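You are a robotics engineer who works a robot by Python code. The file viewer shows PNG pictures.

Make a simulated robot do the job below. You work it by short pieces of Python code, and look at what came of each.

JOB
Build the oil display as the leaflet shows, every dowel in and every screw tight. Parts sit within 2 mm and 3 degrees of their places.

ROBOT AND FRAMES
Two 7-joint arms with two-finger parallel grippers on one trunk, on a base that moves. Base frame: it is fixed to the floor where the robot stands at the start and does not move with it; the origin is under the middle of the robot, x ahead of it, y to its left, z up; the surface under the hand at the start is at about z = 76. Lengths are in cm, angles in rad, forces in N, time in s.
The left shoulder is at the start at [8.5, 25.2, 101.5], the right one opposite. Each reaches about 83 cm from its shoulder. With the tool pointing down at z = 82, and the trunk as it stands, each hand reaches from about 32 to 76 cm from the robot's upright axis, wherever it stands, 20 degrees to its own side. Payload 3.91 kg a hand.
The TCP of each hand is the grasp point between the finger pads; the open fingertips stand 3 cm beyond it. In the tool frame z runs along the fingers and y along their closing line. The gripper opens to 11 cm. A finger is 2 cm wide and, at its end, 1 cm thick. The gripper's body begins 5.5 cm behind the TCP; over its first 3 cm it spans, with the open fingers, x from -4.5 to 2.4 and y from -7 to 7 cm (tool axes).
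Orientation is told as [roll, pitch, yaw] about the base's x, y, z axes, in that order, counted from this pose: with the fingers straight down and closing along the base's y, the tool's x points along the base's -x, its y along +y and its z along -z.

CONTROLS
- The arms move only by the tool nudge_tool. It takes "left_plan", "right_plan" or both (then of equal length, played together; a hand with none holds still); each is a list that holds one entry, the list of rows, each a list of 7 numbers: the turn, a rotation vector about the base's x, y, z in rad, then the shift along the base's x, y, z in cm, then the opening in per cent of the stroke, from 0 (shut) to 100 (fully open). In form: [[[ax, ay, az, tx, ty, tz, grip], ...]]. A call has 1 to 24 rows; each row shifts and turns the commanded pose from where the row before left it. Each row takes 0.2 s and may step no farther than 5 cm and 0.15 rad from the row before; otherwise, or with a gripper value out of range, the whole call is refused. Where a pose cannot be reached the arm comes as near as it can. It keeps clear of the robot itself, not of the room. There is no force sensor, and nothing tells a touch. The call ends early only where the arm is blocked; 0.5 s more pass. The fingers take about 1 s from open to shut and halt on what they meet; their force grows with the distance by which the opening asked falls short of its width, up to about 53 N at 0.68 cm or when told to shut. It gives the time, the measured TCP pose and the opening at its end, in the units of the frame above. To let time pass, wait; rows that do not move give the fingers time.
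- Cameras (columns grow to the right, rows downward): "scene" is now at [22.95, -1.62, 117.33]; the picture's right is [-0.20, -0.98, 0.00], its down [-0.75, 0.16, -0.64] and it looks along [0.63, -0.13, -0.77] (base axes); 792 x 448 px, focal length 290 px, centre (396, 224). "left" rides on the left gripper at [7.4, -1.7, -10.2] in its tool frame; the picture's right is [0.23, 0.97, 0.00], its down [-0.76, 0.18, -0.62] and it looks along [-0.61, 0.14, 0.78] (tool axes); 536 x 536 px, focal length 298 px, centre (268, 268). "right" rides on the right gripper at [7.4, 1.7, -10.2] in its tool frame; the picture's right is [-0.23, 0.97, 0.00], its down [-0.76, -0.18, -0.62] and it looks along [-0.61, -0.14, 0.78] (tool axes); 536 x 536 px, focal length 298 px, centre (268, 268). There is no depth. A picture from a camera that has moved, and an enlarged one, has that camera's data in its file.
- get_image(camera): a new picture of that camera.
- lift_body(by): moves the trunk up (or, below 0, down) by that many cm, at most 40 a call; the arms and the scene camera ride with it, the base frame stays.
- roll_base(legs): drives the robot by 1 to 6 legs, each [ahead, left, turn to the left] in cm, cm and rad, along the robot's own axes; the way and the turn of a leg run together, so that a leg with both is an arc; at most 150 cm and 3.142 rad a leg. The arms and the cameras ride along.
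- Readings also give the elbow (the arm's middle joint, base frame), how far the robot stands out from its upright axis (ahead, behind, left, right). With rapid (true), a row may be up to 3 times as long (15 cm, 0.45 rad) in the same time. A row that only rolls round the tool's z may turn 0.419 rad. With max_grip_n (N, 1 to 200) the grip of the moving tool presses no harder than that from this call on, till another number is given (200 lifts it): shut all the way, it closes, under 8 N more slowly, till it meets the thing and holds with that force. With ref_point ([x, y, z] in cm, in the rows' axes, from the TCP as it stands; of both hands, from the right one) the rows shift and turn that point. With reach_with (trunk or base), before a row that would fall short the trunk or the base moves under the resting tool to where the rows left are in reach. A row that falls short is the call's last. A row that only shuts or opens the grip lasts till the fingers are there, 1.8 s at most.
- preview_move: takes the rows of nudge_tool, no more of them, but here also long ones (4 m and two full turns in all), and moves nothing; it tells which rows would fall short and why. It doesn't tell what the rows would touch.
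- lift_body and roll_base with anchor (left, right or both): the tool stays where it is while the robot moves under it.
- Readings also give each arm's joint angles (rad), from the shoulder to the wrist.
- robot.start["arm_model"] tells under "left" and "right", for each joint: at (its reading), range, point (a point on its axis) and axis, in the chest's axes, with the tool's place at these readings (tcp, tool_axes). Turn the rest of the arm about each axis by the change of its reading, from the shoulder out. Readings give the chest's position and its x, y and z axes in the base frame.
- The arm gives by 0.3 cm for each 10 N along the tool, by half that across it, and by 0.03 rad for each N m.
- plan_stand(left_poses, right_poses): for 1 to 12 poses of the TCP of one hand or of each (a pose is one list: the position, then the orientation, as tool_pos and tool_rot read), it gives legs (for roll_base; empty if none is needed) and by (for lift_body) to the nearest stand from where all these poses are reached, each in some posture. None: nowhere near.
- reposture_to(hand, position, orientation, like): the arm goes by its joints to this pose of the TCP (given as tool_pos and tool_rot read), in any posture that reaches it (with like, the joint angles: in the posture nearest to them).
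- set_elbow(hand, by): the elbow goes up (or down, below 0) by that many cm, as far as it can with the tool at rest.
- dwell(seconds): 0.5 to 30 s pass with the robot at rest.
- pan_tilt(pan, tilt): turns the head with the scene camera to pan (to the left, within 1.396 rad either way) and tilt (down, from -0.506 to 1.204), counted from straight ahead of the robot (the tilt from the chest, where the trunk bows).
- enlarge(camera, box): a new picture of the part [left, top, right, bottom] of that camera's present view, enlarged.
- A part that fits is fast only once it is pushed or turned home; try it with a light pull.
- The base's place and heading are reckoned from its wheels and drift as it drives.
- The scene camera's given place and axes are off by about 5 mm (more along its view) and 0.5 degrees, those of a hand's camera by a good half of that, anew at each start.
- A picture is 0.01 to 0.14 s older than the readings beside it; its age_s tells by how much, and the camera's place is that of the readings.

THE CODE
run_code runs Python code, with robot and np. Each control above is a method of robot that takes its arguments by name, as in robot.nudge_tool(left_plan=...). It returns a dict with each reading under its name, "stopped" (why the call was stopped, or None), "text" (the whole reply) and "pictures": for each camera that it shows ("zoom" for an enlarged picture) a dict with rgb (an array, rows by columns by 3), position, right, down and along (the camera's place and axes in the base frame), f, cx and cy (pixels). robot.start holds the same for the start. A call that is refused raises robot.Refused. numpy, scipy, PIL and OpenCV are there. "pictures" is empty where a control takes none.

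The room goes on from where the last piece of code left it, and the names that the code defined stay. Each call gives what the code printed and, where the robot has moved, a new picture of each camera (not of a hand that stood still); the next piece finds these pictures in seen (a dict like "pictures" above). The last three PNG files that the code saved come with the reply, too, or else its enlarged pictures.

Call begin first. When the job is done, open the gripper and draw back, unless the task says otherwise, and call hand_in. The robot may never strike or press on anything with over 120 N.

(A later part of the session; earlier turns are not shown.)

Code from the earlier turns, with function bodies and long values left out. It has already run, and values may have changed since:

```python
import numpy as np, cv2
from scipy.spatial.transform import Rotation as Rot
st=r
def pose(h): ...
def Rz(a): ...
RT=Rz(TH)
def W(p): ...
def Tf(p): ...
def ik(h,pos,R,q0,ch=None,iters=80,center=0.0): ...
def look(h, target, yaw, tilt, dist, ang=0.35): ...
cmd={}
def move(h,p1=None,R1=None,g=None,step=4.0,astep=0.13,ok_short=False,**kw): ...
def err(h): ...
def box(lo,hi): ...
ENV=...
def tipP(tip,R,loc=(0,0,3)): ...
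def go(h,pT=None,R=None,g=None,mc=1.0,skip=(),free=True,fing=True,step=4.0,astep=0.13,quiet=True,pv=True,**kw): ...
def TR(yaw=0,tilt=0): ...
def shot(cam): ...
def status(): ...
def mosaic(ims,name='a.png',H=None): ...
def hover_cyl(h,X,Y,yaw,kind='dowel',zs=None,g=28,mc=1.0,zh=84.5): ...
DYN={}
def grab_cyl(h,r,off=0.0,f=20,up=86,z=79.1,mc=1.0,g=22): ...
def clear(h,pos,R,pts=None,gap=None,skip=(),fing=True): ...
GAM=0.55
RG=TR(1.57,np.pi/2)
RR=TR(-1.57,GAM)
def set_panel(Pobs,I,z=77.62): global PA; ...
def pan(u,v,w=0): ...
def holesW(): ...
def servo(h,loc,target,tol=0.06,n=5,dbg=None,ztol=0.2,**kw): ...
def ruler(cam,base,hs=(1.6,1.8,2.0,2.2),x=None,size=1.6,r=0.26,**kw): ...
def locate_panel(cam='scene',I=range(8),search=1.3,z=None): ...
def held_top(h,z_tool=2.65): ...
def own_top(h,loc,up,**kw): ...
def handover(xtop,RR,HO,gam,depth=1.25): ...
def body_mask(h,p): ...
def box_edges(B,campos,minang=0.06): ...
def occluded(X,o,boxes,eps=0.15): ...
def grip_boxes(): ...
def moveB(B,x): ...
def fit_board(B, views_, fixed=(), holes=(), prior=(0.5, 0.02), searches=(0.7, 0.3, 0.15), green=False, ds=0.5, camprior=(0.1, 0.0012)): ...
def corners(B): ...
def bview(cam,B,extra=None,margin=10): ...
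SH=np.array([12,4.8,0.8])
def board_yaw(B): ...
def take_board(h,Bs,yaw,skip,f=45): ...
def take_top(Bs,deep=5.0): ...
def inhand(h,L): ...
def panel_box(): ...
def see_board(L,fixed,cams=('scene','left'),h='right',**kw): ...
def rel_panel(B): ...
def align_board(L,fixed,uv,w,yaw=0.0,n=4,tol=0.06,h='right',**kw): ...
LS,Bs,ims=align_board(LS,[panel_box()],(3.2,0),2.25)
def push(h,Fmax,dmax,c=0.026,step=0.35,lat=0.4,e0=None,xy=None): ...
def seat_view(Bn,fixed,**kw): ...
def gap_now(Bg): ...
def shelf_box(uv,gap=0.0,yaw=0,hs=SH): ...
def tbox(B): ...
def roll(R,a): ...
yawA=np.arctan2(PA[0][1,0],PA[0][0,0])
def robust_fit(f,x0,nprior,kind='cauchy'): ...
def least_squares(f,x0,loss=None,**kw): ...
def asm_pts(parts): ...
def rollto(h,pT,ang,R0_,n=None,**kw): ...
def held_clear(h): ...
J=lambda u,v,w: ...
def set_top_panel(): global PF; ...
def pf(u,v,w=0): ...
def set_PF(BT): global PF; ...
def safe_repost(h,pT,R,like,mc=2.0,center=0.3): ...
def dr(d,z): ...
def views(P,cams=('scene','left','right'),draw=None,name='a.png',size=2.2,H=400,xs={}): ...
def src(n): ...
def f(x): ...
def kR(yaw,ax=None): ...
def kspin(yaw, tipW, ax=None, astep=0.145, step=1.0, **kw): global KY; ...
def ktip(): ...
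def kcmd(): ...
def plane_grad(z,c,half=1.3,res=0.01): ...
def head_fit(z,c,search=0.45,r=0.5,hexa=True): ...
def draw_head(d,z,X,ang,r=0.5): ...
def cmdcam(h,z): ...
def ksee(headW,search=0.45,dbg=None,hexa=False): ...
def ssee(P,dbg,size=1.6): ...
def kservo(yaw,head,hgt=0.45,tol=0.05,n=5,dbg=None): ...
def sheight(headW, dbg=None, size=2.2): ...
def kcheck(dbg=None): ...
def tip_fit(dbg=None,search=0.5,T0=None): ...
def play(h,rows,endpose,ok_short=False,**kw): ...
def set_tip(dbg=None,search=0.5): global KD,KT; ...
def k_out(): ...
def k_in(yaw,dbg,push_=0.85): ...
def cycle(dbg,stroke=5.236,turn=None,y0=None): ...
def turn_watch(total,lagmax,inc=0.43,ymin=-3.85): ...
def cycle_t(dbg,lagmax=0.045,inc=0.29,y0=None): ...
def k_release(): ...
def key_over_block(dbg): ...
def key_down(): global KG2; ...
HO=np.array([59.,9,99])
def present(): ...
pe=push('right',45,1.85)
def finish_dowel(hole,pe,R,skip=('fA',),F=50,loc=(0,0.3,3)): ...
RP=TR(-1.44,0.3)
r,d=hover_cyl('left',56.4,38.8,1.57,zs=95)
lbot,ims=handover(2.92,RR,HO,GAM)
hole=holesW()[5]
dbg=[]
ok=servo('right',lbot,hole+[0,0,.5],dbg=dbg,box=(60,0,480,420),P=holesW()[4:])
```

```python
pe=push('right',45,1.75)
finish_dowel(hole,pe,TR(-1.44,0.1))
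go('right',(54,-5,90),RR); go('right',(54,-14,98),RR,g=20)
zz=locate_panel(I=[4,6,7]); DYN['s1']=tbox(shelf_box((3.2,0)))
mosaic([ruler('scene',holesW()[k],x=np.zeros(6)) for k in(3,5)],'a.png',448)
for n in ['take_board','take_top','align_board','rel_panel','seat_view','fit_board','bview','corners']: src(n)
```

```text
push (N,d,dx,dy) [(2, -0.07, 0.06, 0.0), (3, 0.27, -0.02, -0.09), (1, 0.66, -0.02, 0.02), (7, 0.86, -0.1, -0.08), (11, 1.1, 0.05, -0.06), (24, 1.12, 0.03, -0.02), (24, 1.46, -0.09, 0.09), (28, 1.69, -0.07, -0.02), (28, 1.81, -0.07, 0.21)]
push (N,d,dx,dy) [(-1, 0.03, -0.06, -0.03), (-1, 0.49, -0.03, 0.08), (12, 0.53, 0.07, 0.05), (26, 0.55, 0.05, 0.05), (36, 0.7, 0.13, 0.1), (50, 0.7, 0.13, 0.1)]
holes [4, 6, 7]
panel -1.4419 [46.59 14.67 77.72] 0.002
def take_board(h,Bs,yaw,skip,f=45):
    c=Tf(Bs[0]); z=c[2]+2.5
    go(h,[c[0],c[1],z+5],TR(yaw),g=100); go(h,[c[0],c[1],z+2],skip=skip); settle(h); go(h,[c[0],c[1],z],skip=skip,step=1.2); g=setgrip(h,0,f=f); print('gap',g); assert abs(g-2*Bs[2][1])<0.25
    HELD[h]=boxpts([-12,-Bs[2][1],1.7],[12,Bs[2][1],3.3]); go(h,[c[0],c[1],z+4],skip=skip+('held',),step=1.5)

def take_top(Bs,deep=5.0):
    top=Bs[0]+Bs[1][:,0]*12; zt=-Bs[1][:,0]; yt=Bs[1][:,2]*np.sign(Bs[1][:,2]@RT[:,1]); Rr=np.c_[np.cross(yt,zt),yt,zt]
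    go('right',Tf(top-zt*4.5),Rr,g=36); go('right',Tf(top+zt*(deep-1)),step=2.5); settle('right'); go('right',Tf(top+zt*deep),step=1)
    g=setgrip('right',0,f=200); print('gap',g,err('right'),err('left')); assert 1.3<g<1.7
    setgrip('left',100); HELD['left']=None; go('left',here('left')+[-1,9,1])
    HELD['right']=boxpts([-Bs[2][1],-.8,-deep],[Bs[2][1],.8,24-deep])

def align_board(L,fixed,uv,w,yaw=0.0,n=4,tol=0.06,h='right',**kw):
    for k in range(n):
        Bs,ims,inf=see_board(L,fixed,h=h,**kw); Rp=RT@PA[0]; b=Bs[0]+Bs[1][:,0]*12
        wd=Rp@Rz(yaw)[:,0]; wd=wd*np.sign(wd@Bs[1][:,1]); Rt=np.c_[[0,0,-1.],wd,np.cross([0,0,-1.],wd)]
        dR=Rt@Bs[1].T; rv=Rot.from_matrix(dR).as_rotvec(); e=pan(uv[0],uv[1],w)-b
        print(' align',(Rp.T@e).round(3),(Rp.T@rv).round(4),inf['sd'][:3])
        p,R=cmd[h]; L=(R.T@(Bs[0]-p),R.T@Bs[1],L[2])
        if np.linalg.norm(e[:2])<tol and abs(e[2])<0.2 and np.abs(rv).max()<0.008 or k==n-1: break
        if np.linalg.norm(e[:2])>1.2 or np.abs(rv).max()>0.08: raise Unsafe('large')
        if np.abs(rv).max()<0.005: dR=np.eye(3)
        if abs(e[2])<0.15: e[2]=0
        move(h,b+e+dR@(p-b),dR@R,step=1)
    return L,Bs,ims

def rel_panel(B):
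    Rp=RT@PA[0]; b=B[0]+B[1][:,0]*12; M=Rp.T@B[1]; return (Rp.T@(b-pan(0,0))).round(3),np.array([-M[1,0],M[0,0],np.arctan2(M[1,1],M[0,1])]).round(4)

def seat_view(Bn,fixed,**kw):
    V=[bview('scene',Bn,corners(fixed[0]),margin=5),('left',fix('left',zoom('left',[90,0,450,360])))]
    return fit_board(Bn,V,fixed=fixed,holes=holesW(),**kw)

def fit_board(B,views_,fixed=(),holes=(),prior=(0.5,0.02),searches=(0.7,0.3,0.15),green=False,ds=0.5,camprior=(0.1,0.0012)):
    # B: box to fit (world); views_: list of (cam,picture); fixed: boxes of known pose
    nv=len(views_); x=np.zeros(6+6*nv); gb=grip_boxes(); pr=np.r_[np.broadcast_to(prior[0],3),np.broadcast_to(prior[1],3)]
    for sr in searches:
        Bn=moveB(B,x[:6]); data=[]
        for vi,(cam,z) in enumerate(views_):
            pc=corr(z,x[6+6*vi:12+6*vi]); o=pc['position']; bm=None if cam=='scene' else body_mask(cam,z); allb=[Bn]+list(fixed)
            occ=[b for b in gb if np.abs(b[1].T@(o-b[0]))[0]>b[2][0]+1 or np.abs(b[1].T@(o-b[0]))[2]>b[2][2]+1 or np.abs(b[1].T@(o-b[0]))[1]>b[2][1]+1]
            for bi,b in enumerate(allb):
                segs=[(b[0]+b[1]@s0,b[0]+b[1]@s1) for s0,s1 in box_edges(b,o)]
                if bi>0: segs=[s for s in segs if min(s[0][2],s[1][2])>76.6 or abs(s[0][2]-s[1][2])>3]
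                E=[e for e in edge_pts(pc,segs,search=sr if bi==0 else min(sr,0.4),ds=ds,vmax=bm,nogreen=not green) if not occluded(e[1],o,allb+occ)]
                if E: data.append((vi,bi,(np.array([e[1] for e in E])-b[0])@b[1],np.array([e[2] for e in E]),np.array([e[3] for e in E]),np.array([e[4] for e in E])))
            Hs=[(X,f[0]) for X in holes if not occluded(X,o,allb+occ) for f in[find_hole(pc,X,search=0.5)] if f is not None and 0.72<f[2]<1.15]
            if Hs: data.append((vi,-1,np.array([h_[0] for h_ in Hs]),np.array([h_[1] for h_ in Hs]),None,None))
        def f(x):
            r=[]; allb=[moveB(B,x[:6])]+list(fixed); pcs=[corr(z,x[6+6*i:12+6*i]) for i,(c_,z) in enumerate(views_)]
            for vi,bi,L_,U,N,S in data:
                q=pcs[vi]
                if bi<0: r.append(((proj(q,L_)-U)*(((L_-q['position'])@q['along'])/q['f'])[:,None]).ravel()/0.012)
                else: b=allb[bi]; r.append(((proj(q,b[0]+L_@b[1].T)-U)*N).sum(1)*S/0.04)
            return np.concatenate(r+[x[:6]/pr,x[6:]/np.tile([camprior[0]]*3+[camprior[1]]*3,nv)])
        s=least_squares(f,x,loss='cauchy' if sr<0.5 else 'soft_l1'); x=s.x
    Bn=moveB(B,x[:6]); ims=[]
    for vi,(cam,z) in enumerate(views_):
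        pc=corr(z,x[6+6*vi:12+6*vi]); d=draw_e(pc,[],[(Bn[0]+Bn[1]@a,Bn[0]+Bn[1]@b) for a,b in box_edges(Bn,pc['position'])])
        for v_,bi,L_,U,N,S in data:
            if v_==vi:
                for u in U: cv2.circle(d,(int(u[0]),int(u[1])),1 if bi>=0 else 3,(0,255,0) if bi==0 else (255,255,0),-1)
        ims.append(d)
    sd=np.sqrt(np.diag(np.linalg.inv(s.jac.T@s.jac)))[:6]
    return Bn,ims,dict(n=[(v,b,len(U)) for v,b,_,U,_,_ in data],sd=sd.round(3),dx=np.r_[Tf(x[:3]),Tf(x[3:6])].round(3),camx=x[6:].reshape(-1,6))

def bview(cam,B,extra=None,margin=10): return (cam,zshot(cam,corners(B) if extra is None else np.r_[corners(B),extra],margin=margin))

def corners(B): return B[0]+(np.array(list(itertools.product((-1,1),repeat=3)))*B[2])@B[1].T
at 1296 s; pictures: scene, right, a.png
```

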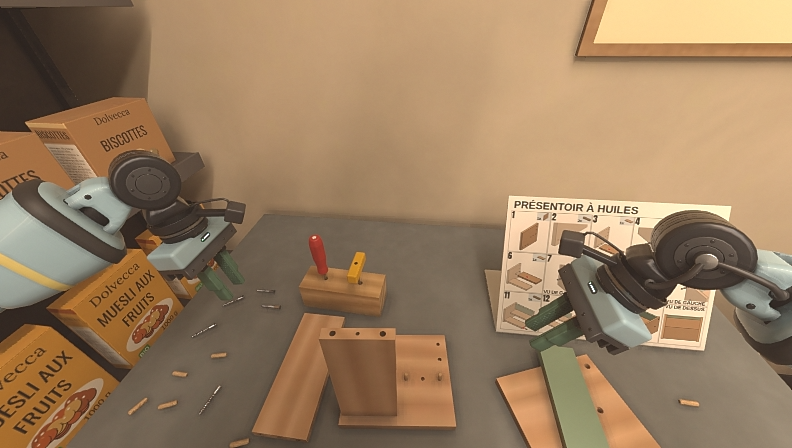

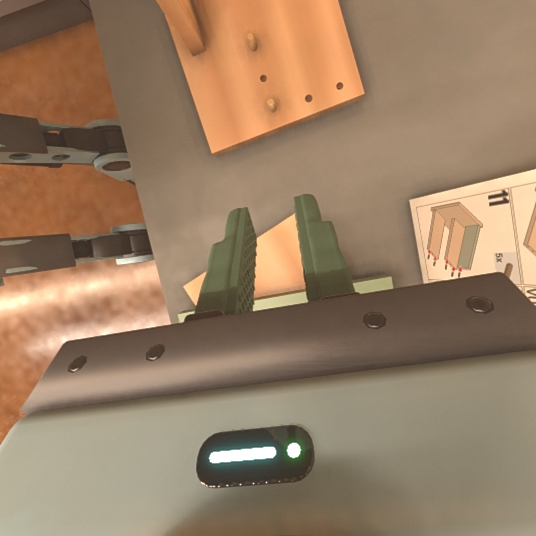

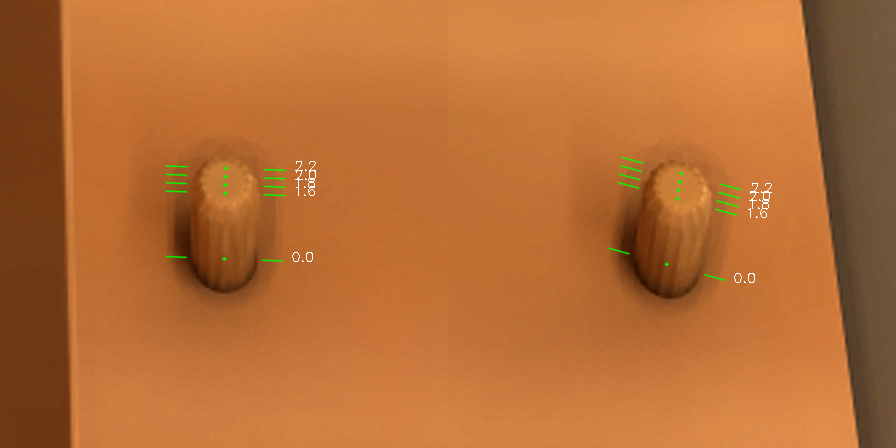

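```python
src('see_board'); print(SH,LS,yawA,ENV['stack'])
DYN['d5']=box(Tf(holesW()[5])-[.4,.4,0],Tf(holesW()[5])+[.4,.4,1.9]); DYN['A']=tbox(panel_box())
go('left',(54,30,97),TR(0.8,0),g=100); go('left',(54,27,92),TR(0.0,0))
B0=(W((53.3,26,76.9)),RT@Rz(0.0),SH)
V=[bview('scene',B0),('left',shot('left'))]
Bs,ims,inf=fit_board(B0,V,fixed=[panel_box(),shelf_box((3.2,0))],prior=([1,1,0.05],[0.005,0.005,0.1]),searches=(1.2,0.6,0.3,0.15))
print(Tf(Bs[0]),Tf(Bs[1][:,0]),inf['n'],inf['sd']); mosaic(ims,'a.png',448); status()
```

```text
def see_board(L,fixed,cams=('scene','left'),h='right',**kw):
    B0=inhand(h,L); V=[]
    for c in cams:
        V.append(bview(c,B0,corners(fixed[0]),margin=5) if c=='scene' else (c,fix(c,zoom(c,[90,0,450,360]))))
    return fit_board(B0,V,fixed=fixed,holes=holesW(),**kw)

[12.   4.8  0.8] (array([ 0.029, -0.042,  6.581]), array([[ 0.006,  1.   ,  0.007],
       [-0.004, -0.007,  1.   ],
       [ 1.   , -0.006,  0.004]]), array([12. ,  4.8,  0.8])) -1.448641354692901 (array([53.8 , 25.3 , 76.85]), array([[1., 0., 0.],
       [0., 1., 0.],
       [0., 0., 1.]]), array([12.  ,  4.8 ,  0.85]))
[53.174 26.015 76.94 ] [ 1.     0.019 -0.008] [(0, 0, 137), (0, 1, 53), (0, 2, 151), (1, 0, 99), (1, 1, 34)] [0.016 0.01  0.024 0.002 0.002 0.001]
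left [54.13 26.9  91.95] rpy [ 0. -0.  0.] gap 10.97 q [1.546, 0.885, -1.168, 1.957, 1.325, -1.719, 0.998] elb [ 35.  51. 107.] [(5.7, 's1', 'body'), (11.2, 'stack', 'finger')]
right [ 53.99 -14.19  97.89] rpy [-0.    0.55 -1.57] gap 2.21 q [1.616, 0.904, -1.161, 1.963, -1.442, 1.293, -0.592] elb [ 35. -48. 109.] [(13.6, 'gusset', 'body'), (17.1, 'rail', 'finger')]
at 1300 s; pictures: scene, left, a.png
```

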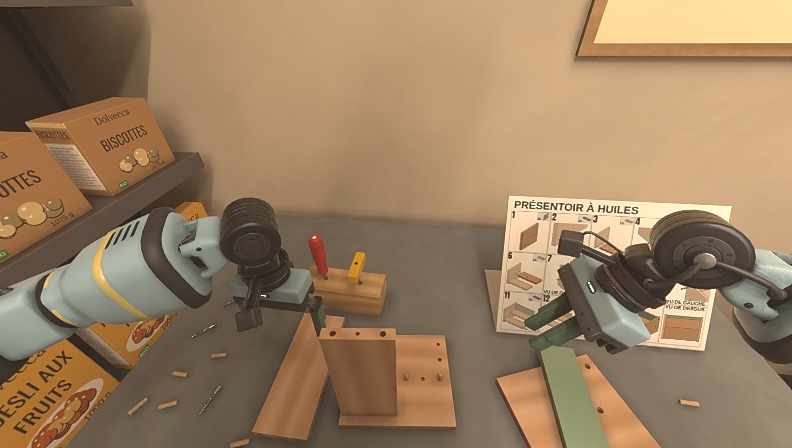

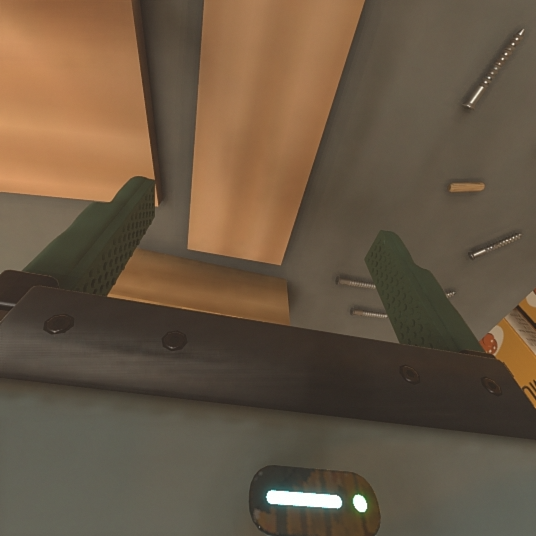

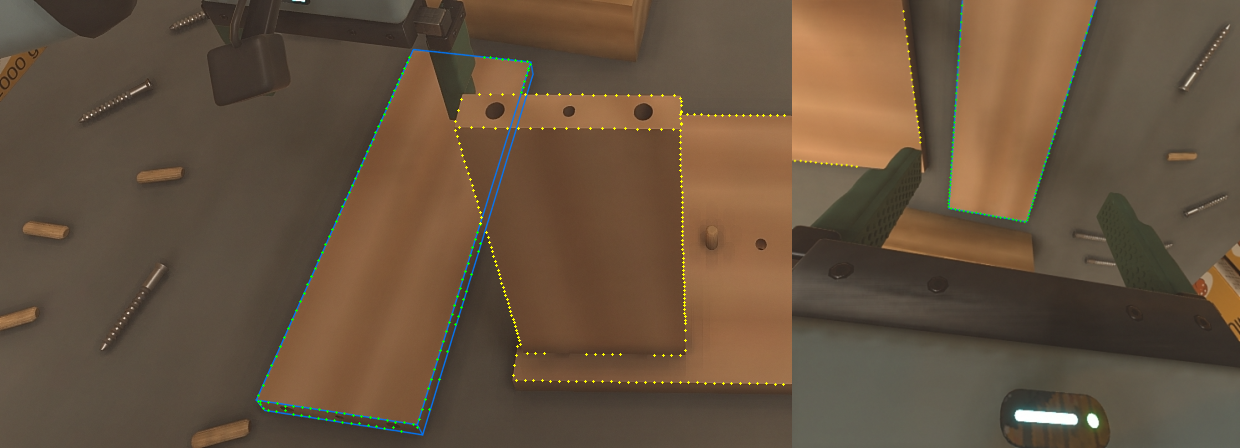

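```python
Bs=(W(np.r_[Tf(Bs[0])[:2],76.92]),RT@Rz(0.019),SH)
take_board('left',Bs,0.019,('stack',))
ENV.pop('stack')
go('left',(53,29,99),TR(0.0,0),quiet=False)
go('left',(55,33,106),TR(0.8,0.2),quiet=False)
go('left',(58,30,106),TR(1.57,0.7),quiet=False)
go('left',(59,22,103),TR(1.57,1.3),quiet=False)
BO=np.array([59.5,5,95.0])
go('left',Tf(tipP(W(BO),RG,(0,0,2.5))),RG,quiet=False); status()
```

```text
settle [ 0.04 -0.06 -0.17] -> [-0.04  0.18  0.08]
gap 9.58
((2.9, 'block', 'held', np.float64(0.17)), np.float64(0.0), np.float64(0.17), array([ 1.65,  0.95, -1.08,  2.01,  1.47, -1.84,  1.  ]))
((4.9, 'red', 'held', np.float64(0.33)), np.float64(0.0), np.float64(0.06), array([ 1.78,  0.97, -1.02,  1.76,  1.73, -1.95,  1.63]))
((7.0, 's1', 'held', np.float64(0.14)), np.float64(0.0), np.float64(0.56), array([ 1.72,  1.1 , -1.07,  1.69,  2.06, -1.45,  2.16]))
((4.8, 'key', 'held', np.float64(1.0)), np.float64(0.0), np.float64(0.39), array([ 1.38,  1.  , -0.96,  1.65,  2.47, -1.09,  1.83]))
((2.0, 'key', 'body', np.float64(1.0)), np.float64(0.0), np.float64(0.35), array([ 1.19,  0.63, -0.98,  1.53,  2.51, -0.87,  1.58]))
left [59.39  7.37 95.02] rpy [1.21 1.57 2.78] gap 9.58 q [1.178, 0.628, -0.972, 1.532, 2.499, -0.867, 1.587] elb [34. 44. 97.] [(2.2, 'key', 'body'), (3.5, 'd3', 'held')]
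right [ 53.99 -14.15  97.93] rpy [-0.    0.55 -1.57] gap 2.21 q [1.62, 0.902, -1.161, 1.965, -1.442, 1.295, -0.588] elb [ 35. -48. 109.] [(13.6, 'gusset', 'body'), (17.1, 'rail', 'finger')]
at 1313 s; pictures: scene, left
```

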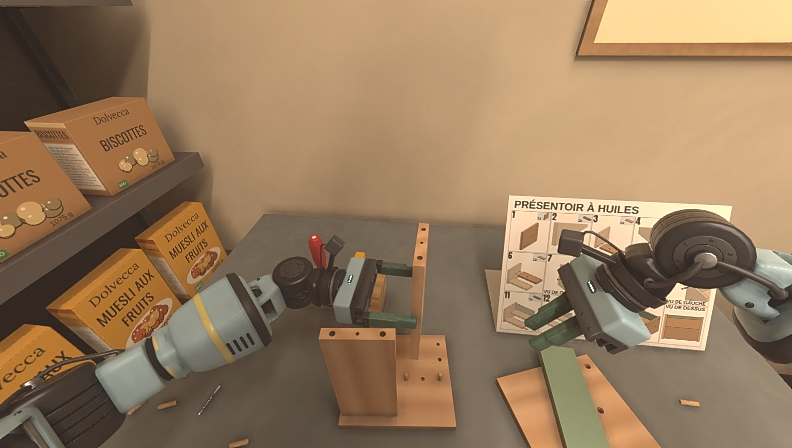

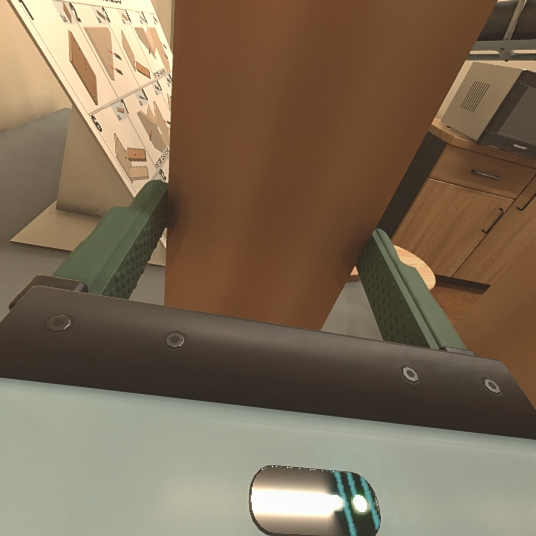

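```python
p,R=pose('left'); B0=(p+R@[0,0,2.5],R.copy(),SH); print(Tf(B0[1][:,0]),Tf(B0[1][:,2]))
V=[bview('scene',B0,corners(panel_box()),margin=5),('right',shot('right'))]
Bs,ims,inf=fit_board(B0,V,fixed=[panel_box(),shelf_box((3.2,0))],holes=holesW(),prior=(0.4,0.02))
print(Tf(Bs[0]),inf['n'],inf['sd'],inf['dx']); mosaic(ims,'a.png',448)
DYN['held_shelf']=tbox(Bs)
go('right',(56,-12,112),TR(-0.8,0.25),g=36,quiet=False); go('right',(58,-2,113),TR(0,0),quiet=False)
DYN.pop('held_shelf'); status()
```

```text
[ 0.001 -0.     1.   ] [ 0. -1. -0.]
[59.195  4.528 95.202] [(0, 0, 146), (0, 1, 96), (0, 2, 146), (0, -1, 3), (1, 0, 21), (1, 1, 81), (1, 2, 34), (1, -1, 3)] [0.02  0.009 0.025 0.001 0.002 0.001] [-0.192 -0.34   0.182  0.002 -0.    -0.008]
((12.6, 'held_shelf', 'finger', np.float64(1.0)), np.float64(0.0), np.float64(0.11), array([ 2.01,  0.55, -1.17,  1.62, -1.28,  1.9 , -1.17]))
((3.9, 'held_shelf', 'finger', np.float64(1.0)), np.float64(0.0), np.float64(0.12), array([ 2.16,  0.24, -1.31,  1.45, -1.44,  1.89, -1.89]))
left [59.36  7.4  95.03] rpy [0.79 1.57 2.36] gap 9.58 q [1.173, 0.625, -0.951, 1.541, 2.477, -0.873, 1.606] elb [34. 44. 96.] [(2.2, 'key', 'body'), (3.5, 'd3', 'held')]
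right [ 58.    -2.03 113.04] rpy [-0.  0. -0.] gap 4.01 q [2.274, 0.26, -1.464, 1.45, -1.323, 1.777, -1.911] elb [ 45. -29. 125.] [(13.3, 's1', 'finger'), (24.6, 'leaf', 'finger')]
at 1317 s; pictures: scene, right, left, a.png
```

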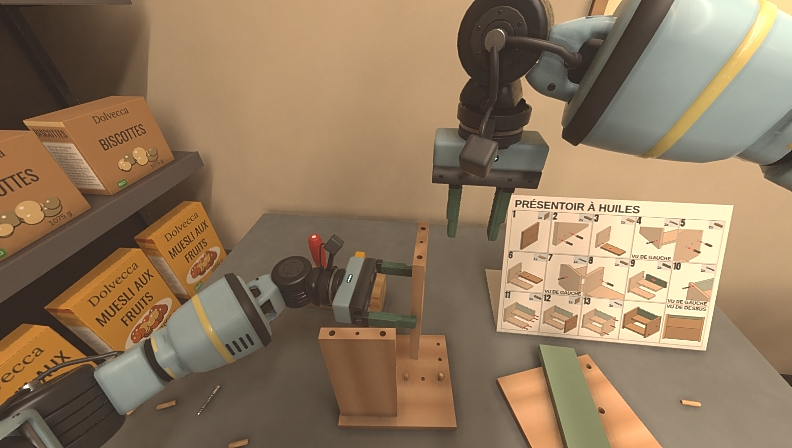

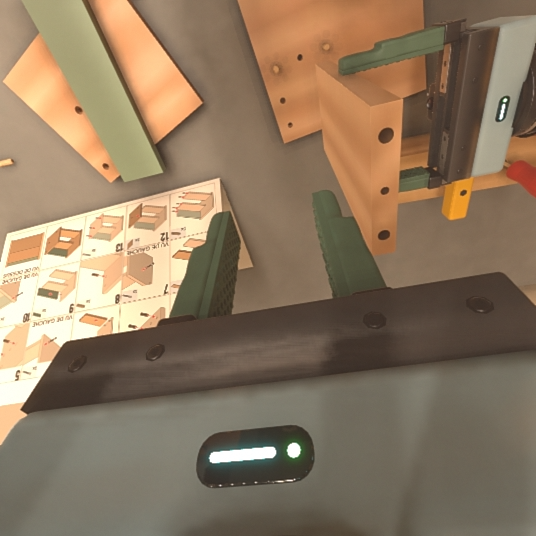

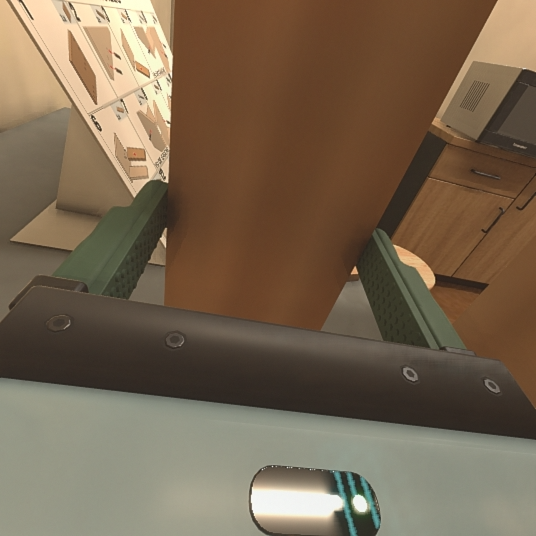

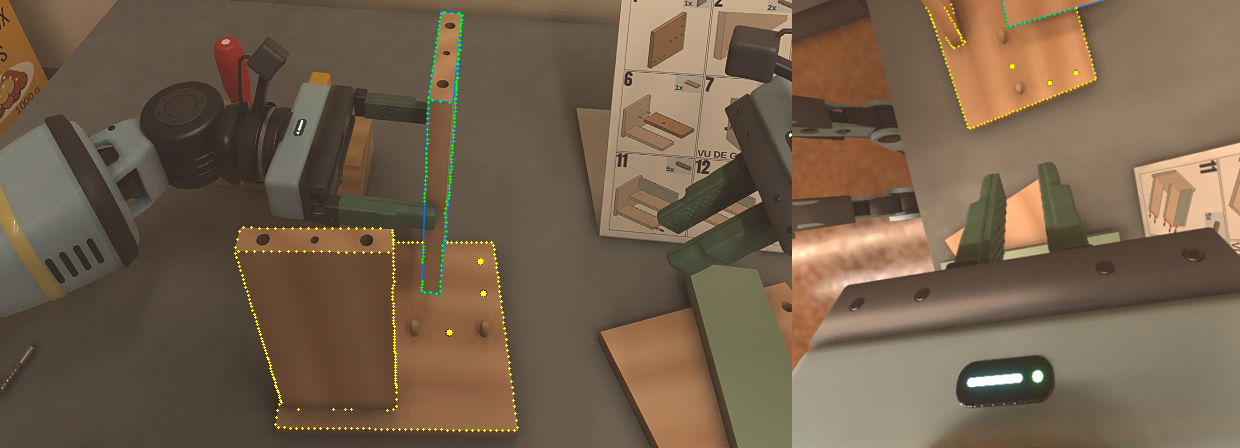

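```python
take_top(Bs)
p,R=pose('right'); LS=(np.array([0,0,7.0]),np.array([[0,1,0],[0,0,1],[1,0,0.]]),SH)
go('left',(58,26,101),TR(1.57,1.2),g=60)
tgt=pan(12.8,5.6,3)
for yaw,tilt,dist in [(1.75,1.25,32),(1.5,1.25,32),(1.35,1.2,32),(1.25,1.1,34)]:
    pl,Rl=look('left',tgt,yaw,tilt,dist); q,e,m,pts=ik('left',pl,Rl,st['left_joint angles']); print(yaw,Tf(pl).round(1),Tf(pl+Rl@[7.4,-1.7,-10.2]).round(1),round(e,2),round(m,2),clear('left',pl,Rl,pts,gap=3)[:2])
yawA=np.arctan2(PA[0][1,0],PA[0][0,0]); print(yawA)
go('right',(58,1,103),TR(yawA),quiet=False); status()
```

```text
settle [-0.03 -0.01 -0.24] -> [ 0.08 -0.02  0.27]
gap 1.56 (array([-0.04,  0.02,  0.14]), array([ 0.002, -0.   , -0.001])) (array([-0.1 , -0.07,  0.02]), array([0.003, 0.002, 0.002]))
1.75 [49.  19.8 90.4] [ 49.3  27.4 100.6] 0.0 0.49 [(-0.1, 's1', 'finger'), (6.1, 'rack', 'elbow')]
1.5 [53.3 20.5 90.4] [ 55.6  27.7 100.6] 0.0 0.53 [(3.6, 's1', 'finger'), (9.7, 'rack', 'elbow')]
1.35 [55.9 19.9 91.2] [ 59.1  26.2 101.8] 0.0 0.59 [(5.7, 's1', 'finger'), (6.8, 'red', 'body')]
1.25 [57.7 19.8 94.4] [ 61.1  24.7 105.6] 0.0 0.59 [(4.1, 'red', 'body'), (6.3, 'key', 'body')]
-1.4419453116954635
((3.8, 'd3', 'held', np.float64(0.1)), np.float64(0.0), np.float64(0.44), array([ 2.17,  0.21, -1.62,  1.5 , -1.4 ,  1.57, -0.42]))
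left [ 57.91  26.23 100.96] rpy [-0.01  1.2   1.57] gap 6.57 q [1.274, 1.042, -0.836, 1.635, 2.358, -1.194, 1.848] elb [ 29.  54. 106.] [(8.2, 'rack', 'elbow'), (8.7, 'red', 'body')]
right [ 58.06   1.05 103.09] rpy [-0.    0.   -1.45] gap 1.56 q [2.155, 0.209, -1.621, 1.489, -1.405, 1.566, -0.424] elb [ 46. -28. 122.] [(5.3, 'd5', 'held'), (5.4, 'd3', 'held')]
at 1326 s; pictures: scene, right, left
```

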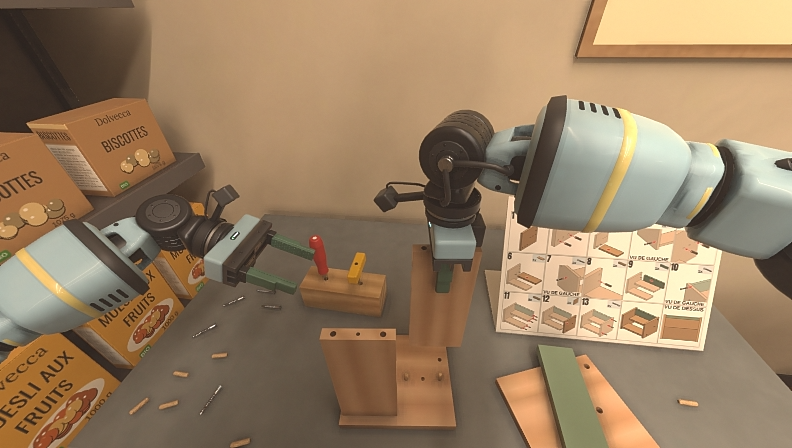

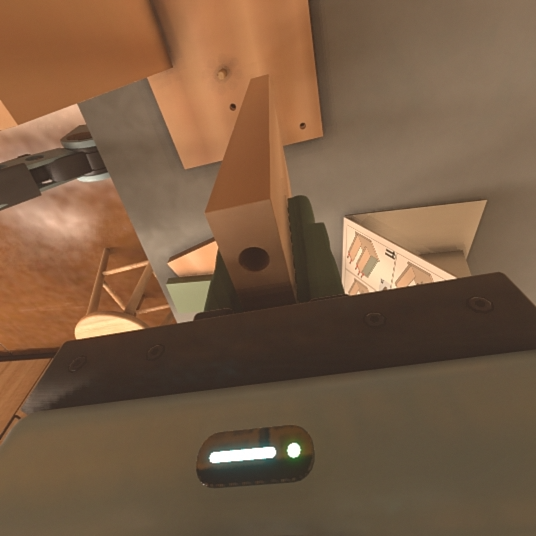

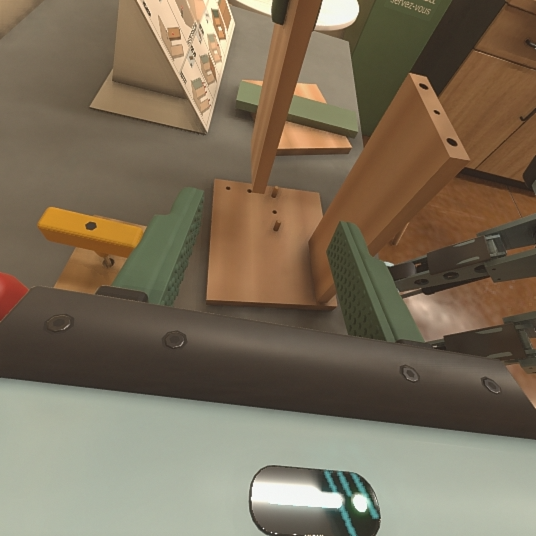

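```python
pl,Rl=look('left',tgt,1.35,1.2,32); go('left',Tf(pl),Rl,g=100,quiet=False)
uv=(12.8,5.6)
go('right',Tf(pan(*uv,3.2+19)),TR(yawA),quiet=False,skip=('hd3','hd5'))
FX=[panel_box(),shelf_box((3.2,0))]
LS,Bs,ims=align_board(LS,FX,uv,2.9,n=2,prior=(0.6,0.02))
LS,Bs,ims=align_board(LS,FX,uv,2.25,n=5)
print(LS[0],rel_panel(Bs)); mosaic(ims,'a.png',536)
```

```text
((2.5, 's1', 'finger', np.float64(1.0)), np.float64(0.0), np.float64(0.59), array([ 1.21,  0.84, -0.94,  1.52,  2.28, -1.28,  1.65]))
((3.2, 'A', 'held', np.float64(1.0)), np.float64(0.0), np.float64(0.5), array([ 2.13,  0.2 , -1.65,  1.65, -1.45,  1.51, -0.27]))
 align [ 0.174  0.104 -0.243] [-0.    -0.007  0.001] [0.011 0.008 0.019]
 align [-0.085  0.107 -0.015] [0.001 0.002 0.001] [0.011 0.009 0.019]
 align [-0.088  0.104 -0.659] [0.    0.002 0.   ] [0.011 0.009 0.019]
 align [ 0.061 -0.081 -0.115] [0.    0.001 0.001] [0.011 0.009 0.019]
 align [-0.048  0.01  -0.02 ] [0.001 0.001 0.   ] [0.012 0.009 0.02 ]
[-0.006 -0.142  7.05 ] (array([12.848,  5.59 ,  2.27 ]), array([0.001, 0.001, 3.141]))
at 1330 s; pictures: scene, right, left, a.png
```

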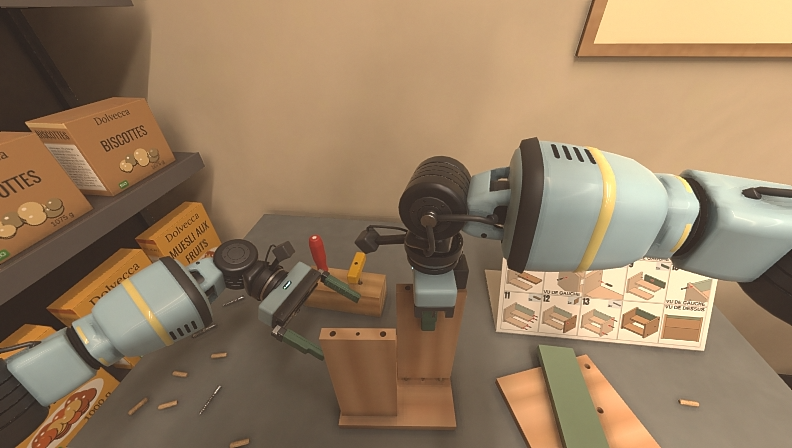

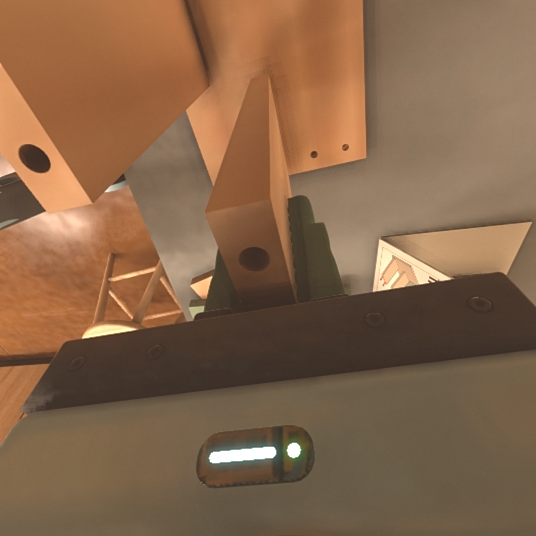

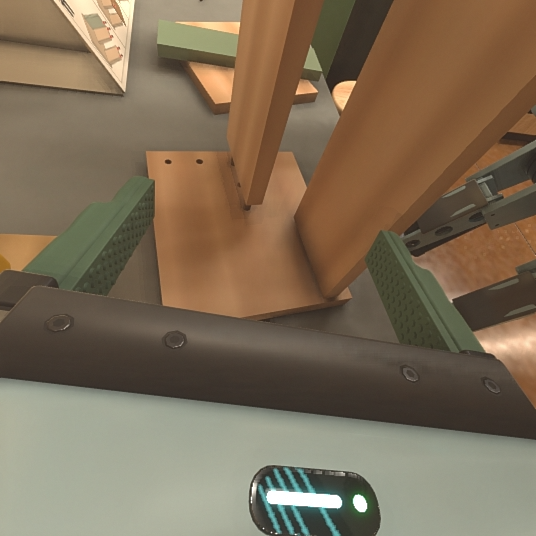

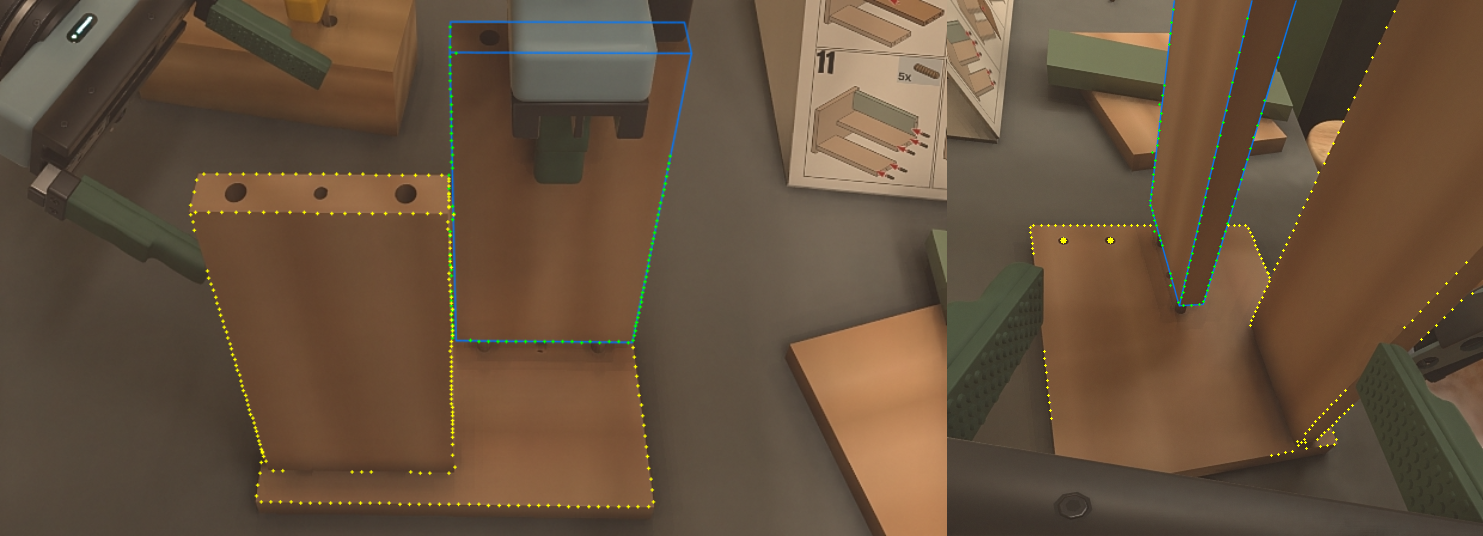

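```python
e0=0.5*W(err('right')[0]); xy=(pose('right')[0]+cmd['right'][0])/2
pe=push('right',30,1.3,c=0.03,e0=e0,xy=xy)
Bs,ims,inf=see_board(LS,FX); print(rel_panel(Bs),err('right')); mosaic(ims,'a.png',536)
```

```text
push (N,d,dx,dy) [(2, 0.0, 0.03, 0.01), (3, 0.31, -0.03, 0.01), (5, 0.61, -0.01, 0.03), (10, 0.81, -0.09, 0.01), (23, 0.76, 0.03, 0.08), (27, 0.86, 0.13, 0.03)]
(array([12.782,  5.615,  1.458]), array([-0.001, -0.002,  3.14 ])) (array([0.17, 0.04, 0.89]), array([ 0.004, -0.001, -0.   ]))
at 1333 s; pictures: scene, right, a.png
```

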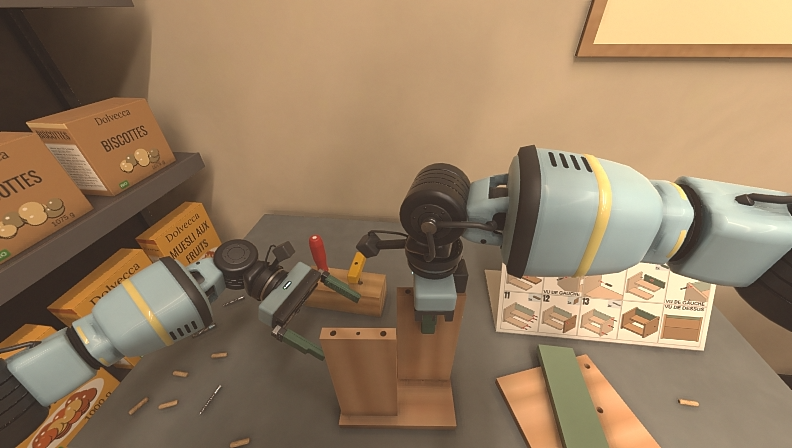

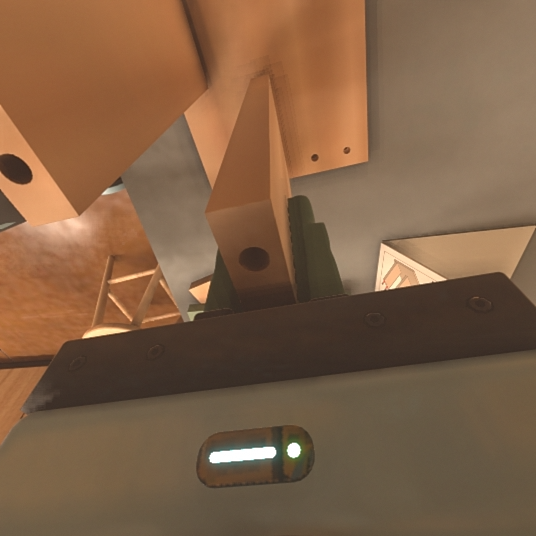

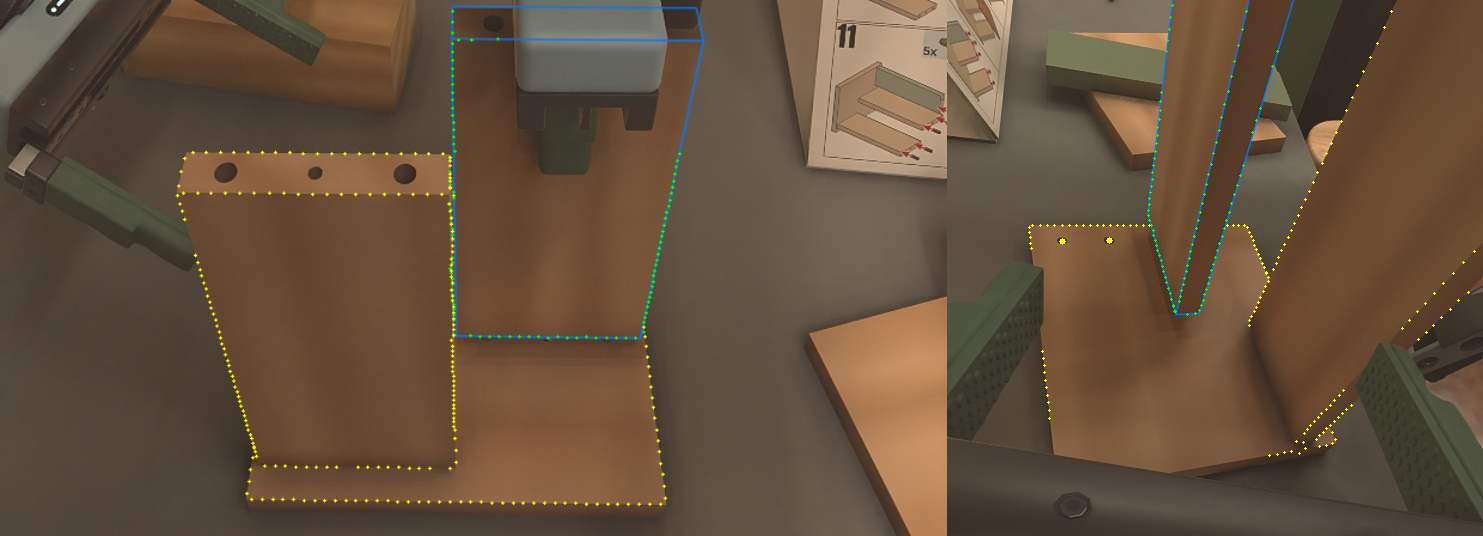

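```python
pe=push('right',84,1.5,c=0.03,e0=e0,xy=xy)
Bs,ims,inf=see_board(LS,FX); print(rel_panel(Bs),err('right'))
move('right',pe,step=0.5); print(err('right'))
Bs,ims,inf=see_board(LS,FX); print(rel_panel(Bs)); mosaic(ims,'a.png',536)
```

```text
push (N,d,dx,dy) [(27, 0.0, 0.13, 0.03), (35, 0.12, -0.04, 0.12), (44, 0.19, -0.05, 0.05), (48, 0.41, -0.03, 0.14), (59, 0.43, -0.09, -0.09), (69, 0.5, -0.11, 0.05), (76, 0.64, -0.11, 0.03), (81, 0.73, -0.12, 0.1)]
(array([12.71 ,  5.633, -1.368]), array([-0.003, -0.003,  3.138])) (array([-0.11,  0.2 ,  2.52]), array([ 0.006, -0.004,  0.001]))
(array([-0.1 ,  0.13,  0.21]), array([ 0.002, -0.002, -0.   ]))
(array([12.793,  5.612,  0.788]), array([-0.001,  0.001,  3.139]))
at 1339 s; pictures: scene, right, a.png
```

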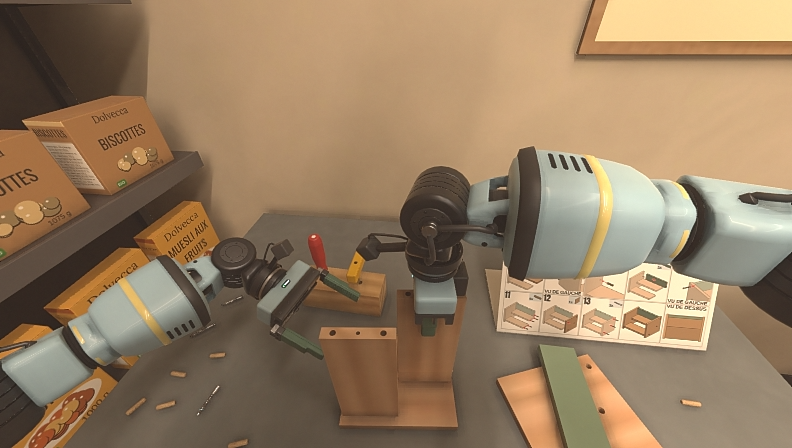

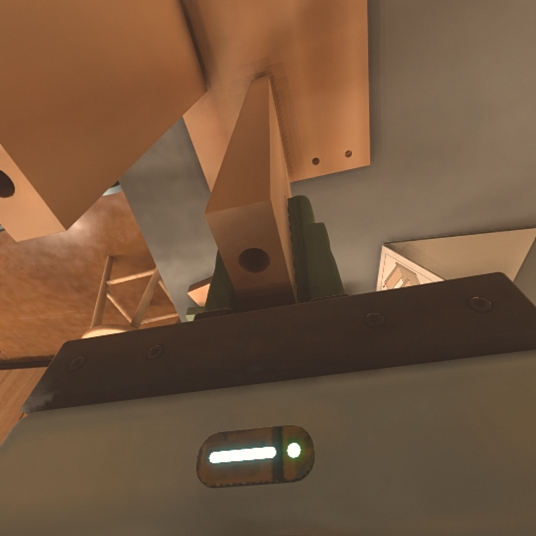

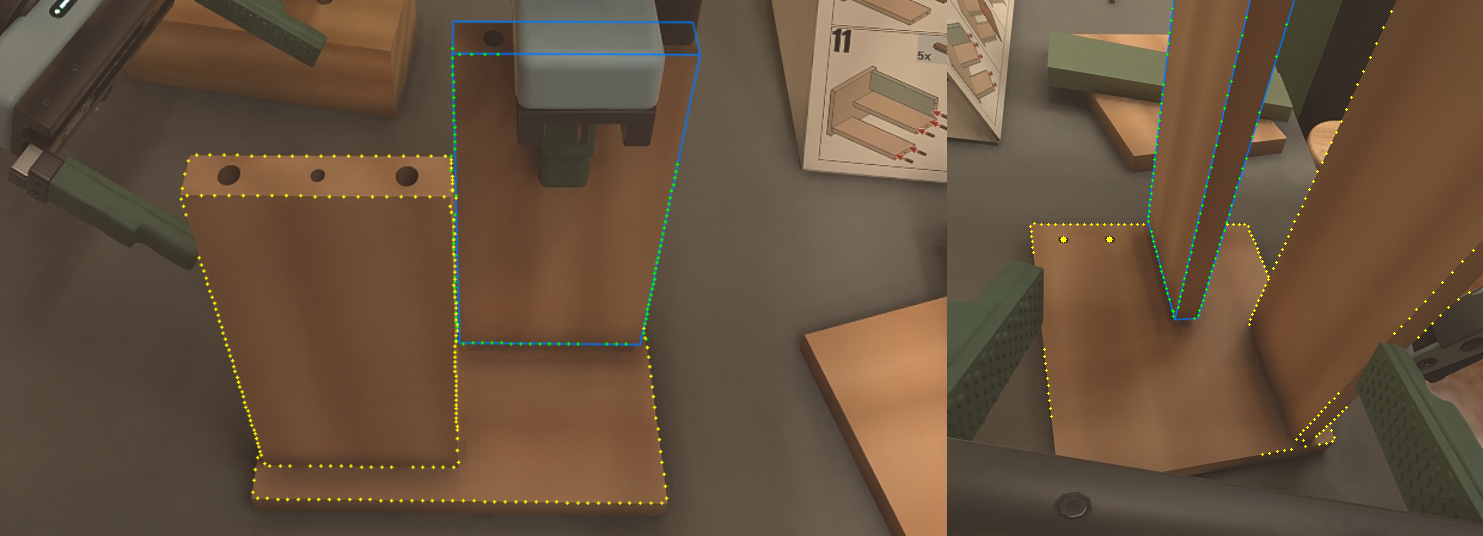

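```python
def rock(h,F,axisW,amp=0.35,n=3,c=0.03,rot=0.015):
    p0,R0_=cmd[h]; p0=p0.copy(); z00=pose(h)[0][2]; log=[]; up=np.array([0,0,1.]); ra=np.cross(up,axisW)
    def goto(s,F):
        z=min(z_est,pose(h)[0][2]+0.1)-F*c
        move(h,np.r_[(p0+axisW*amp*s)[:2],z],Rot.from_rotvec(ra*rot*s).as_matrix()@R0_,step=0.45)
    z_est=z00; goto(0,F*0.9)
    for k in range(2*n):
        s=1 if k%2==0 else -1; z_est=0.5*z_est+0.5*pose(h)[0][2]; goto(s,F); m=pose(h)[0]
        log.append((round(z00-m[2],2),int((m[2]-cmd[h][0][2])/c),round((m-p0)@axisW,2)))
    goto(0,F); m=pose(h)[0]; move(h,np.r_[p0[:2],m[2]-0.05],R0_,step=0.5); print('rock (d,N,lat)',log)
uW=RT@PA[0][:,0]
rock('right',78,uW,n=3)
Bs,ims,inf=see_board(LS,FX); print(rel_panel(Bs),err('right'),inf['camx'][0].round(2)); mosaic(ims,'a.png',536)
```

```text
rock (d,N,lat) [(np.float64(0.21), 73, np.float64(0.16)), (np.float64(0.27), 73, np.float64(-0.03)), (np.float64(0.25), 76, np.float64(0.07)), (np.float64(0.44), 71, np.float64(-0.05)), (np.float64(0.28), 80, np.float64(0.02)), (np.float64(0.33), 77, np.float64(-0.15))]
(array([12.726,  5.622,  0.643]), array([-0.002,  0.002,  3.138])) (array([-0.15, -0.05,  0.06]), array([ 0.003,  0.001, -0.001])) [-0.19 -0.27  0.04 -0.   -0.    0.  ]
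at 1346 s; pictures: scene, a.png
```

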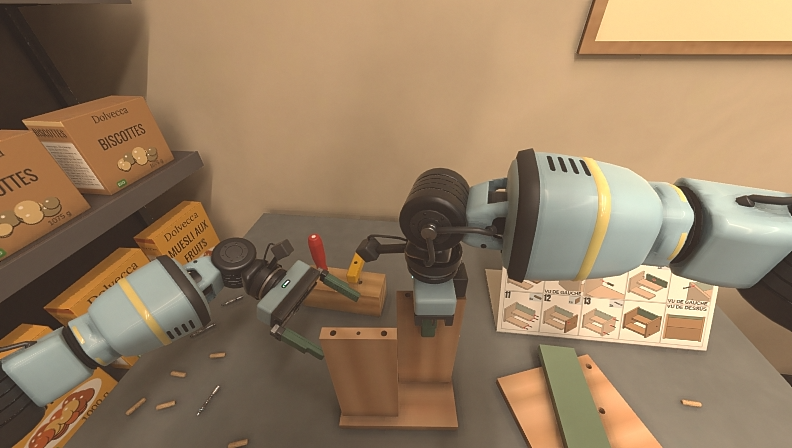

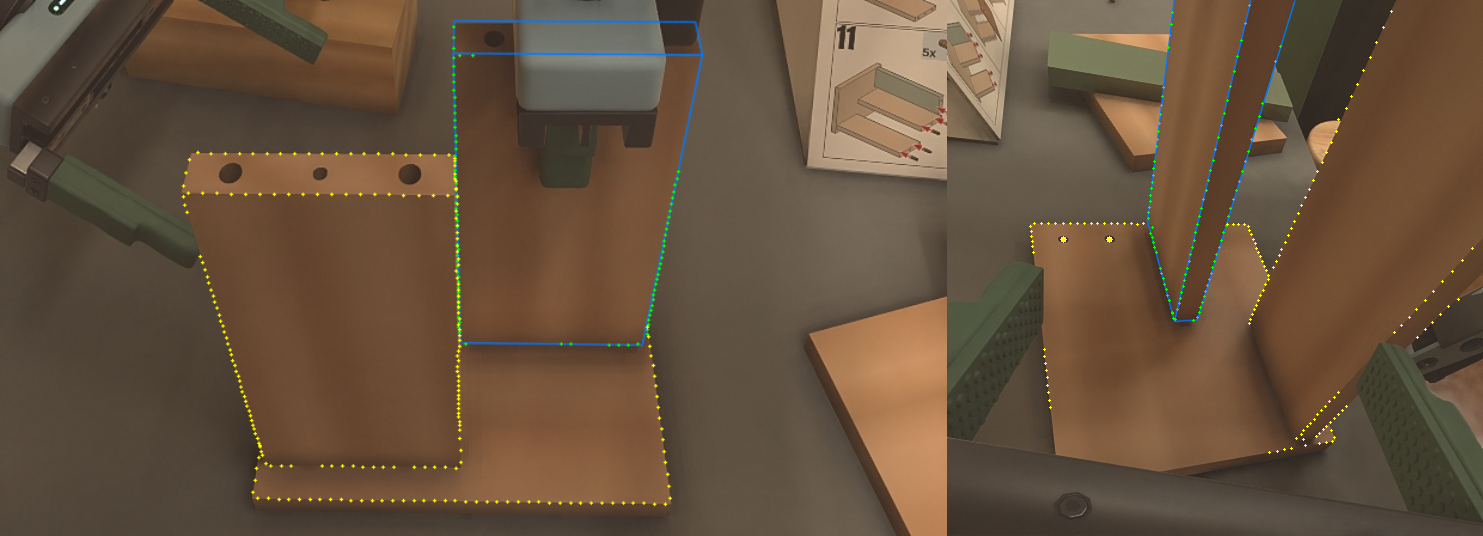

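```python
rock('right',82,uW,amp=0.25,n=5,rot=0.04)
Bs,ims,inf=see_board(LS,FX); print(rel_panel(Bs),err('right'),inf['camx'][0].round(2)); mosaic(ims,'a.png',536)
```

```text
rock (d,N,lat) [(np.float64(0.22), 74, np.float64(0.18)), (np.float64(0.33), 75, np.float64(-0.07)), (np.float64(0.54), 71, np.float64(0.21)), (np.float64(0.69), 73, np.float64(-0.08)), (np.float64(0.82), 74, np.float64(0.13)), (np.float64(1.03), 71, np.float64(-0.03)), (np.float64(1.19), 73, np.float64(-0.06)), (np.float64(1.25), 76, np.float64(-0.12)), (np.float64(1.36), 75, np.float64(0.0)), (np.float64(1.4), 77, np.float64(-0.15))]
(array([12.757,  5.602,  0.234]), array([-0.001,  0.003,  3.139])) (array([ 0.06, -0.04,  0.14]), array([ 0.001, -0.001,  0.002])) [-0.23 -0.27  0.01 -0.   -0.    0.  ]
at 1356 s; pictures: scene, right, a.png
```

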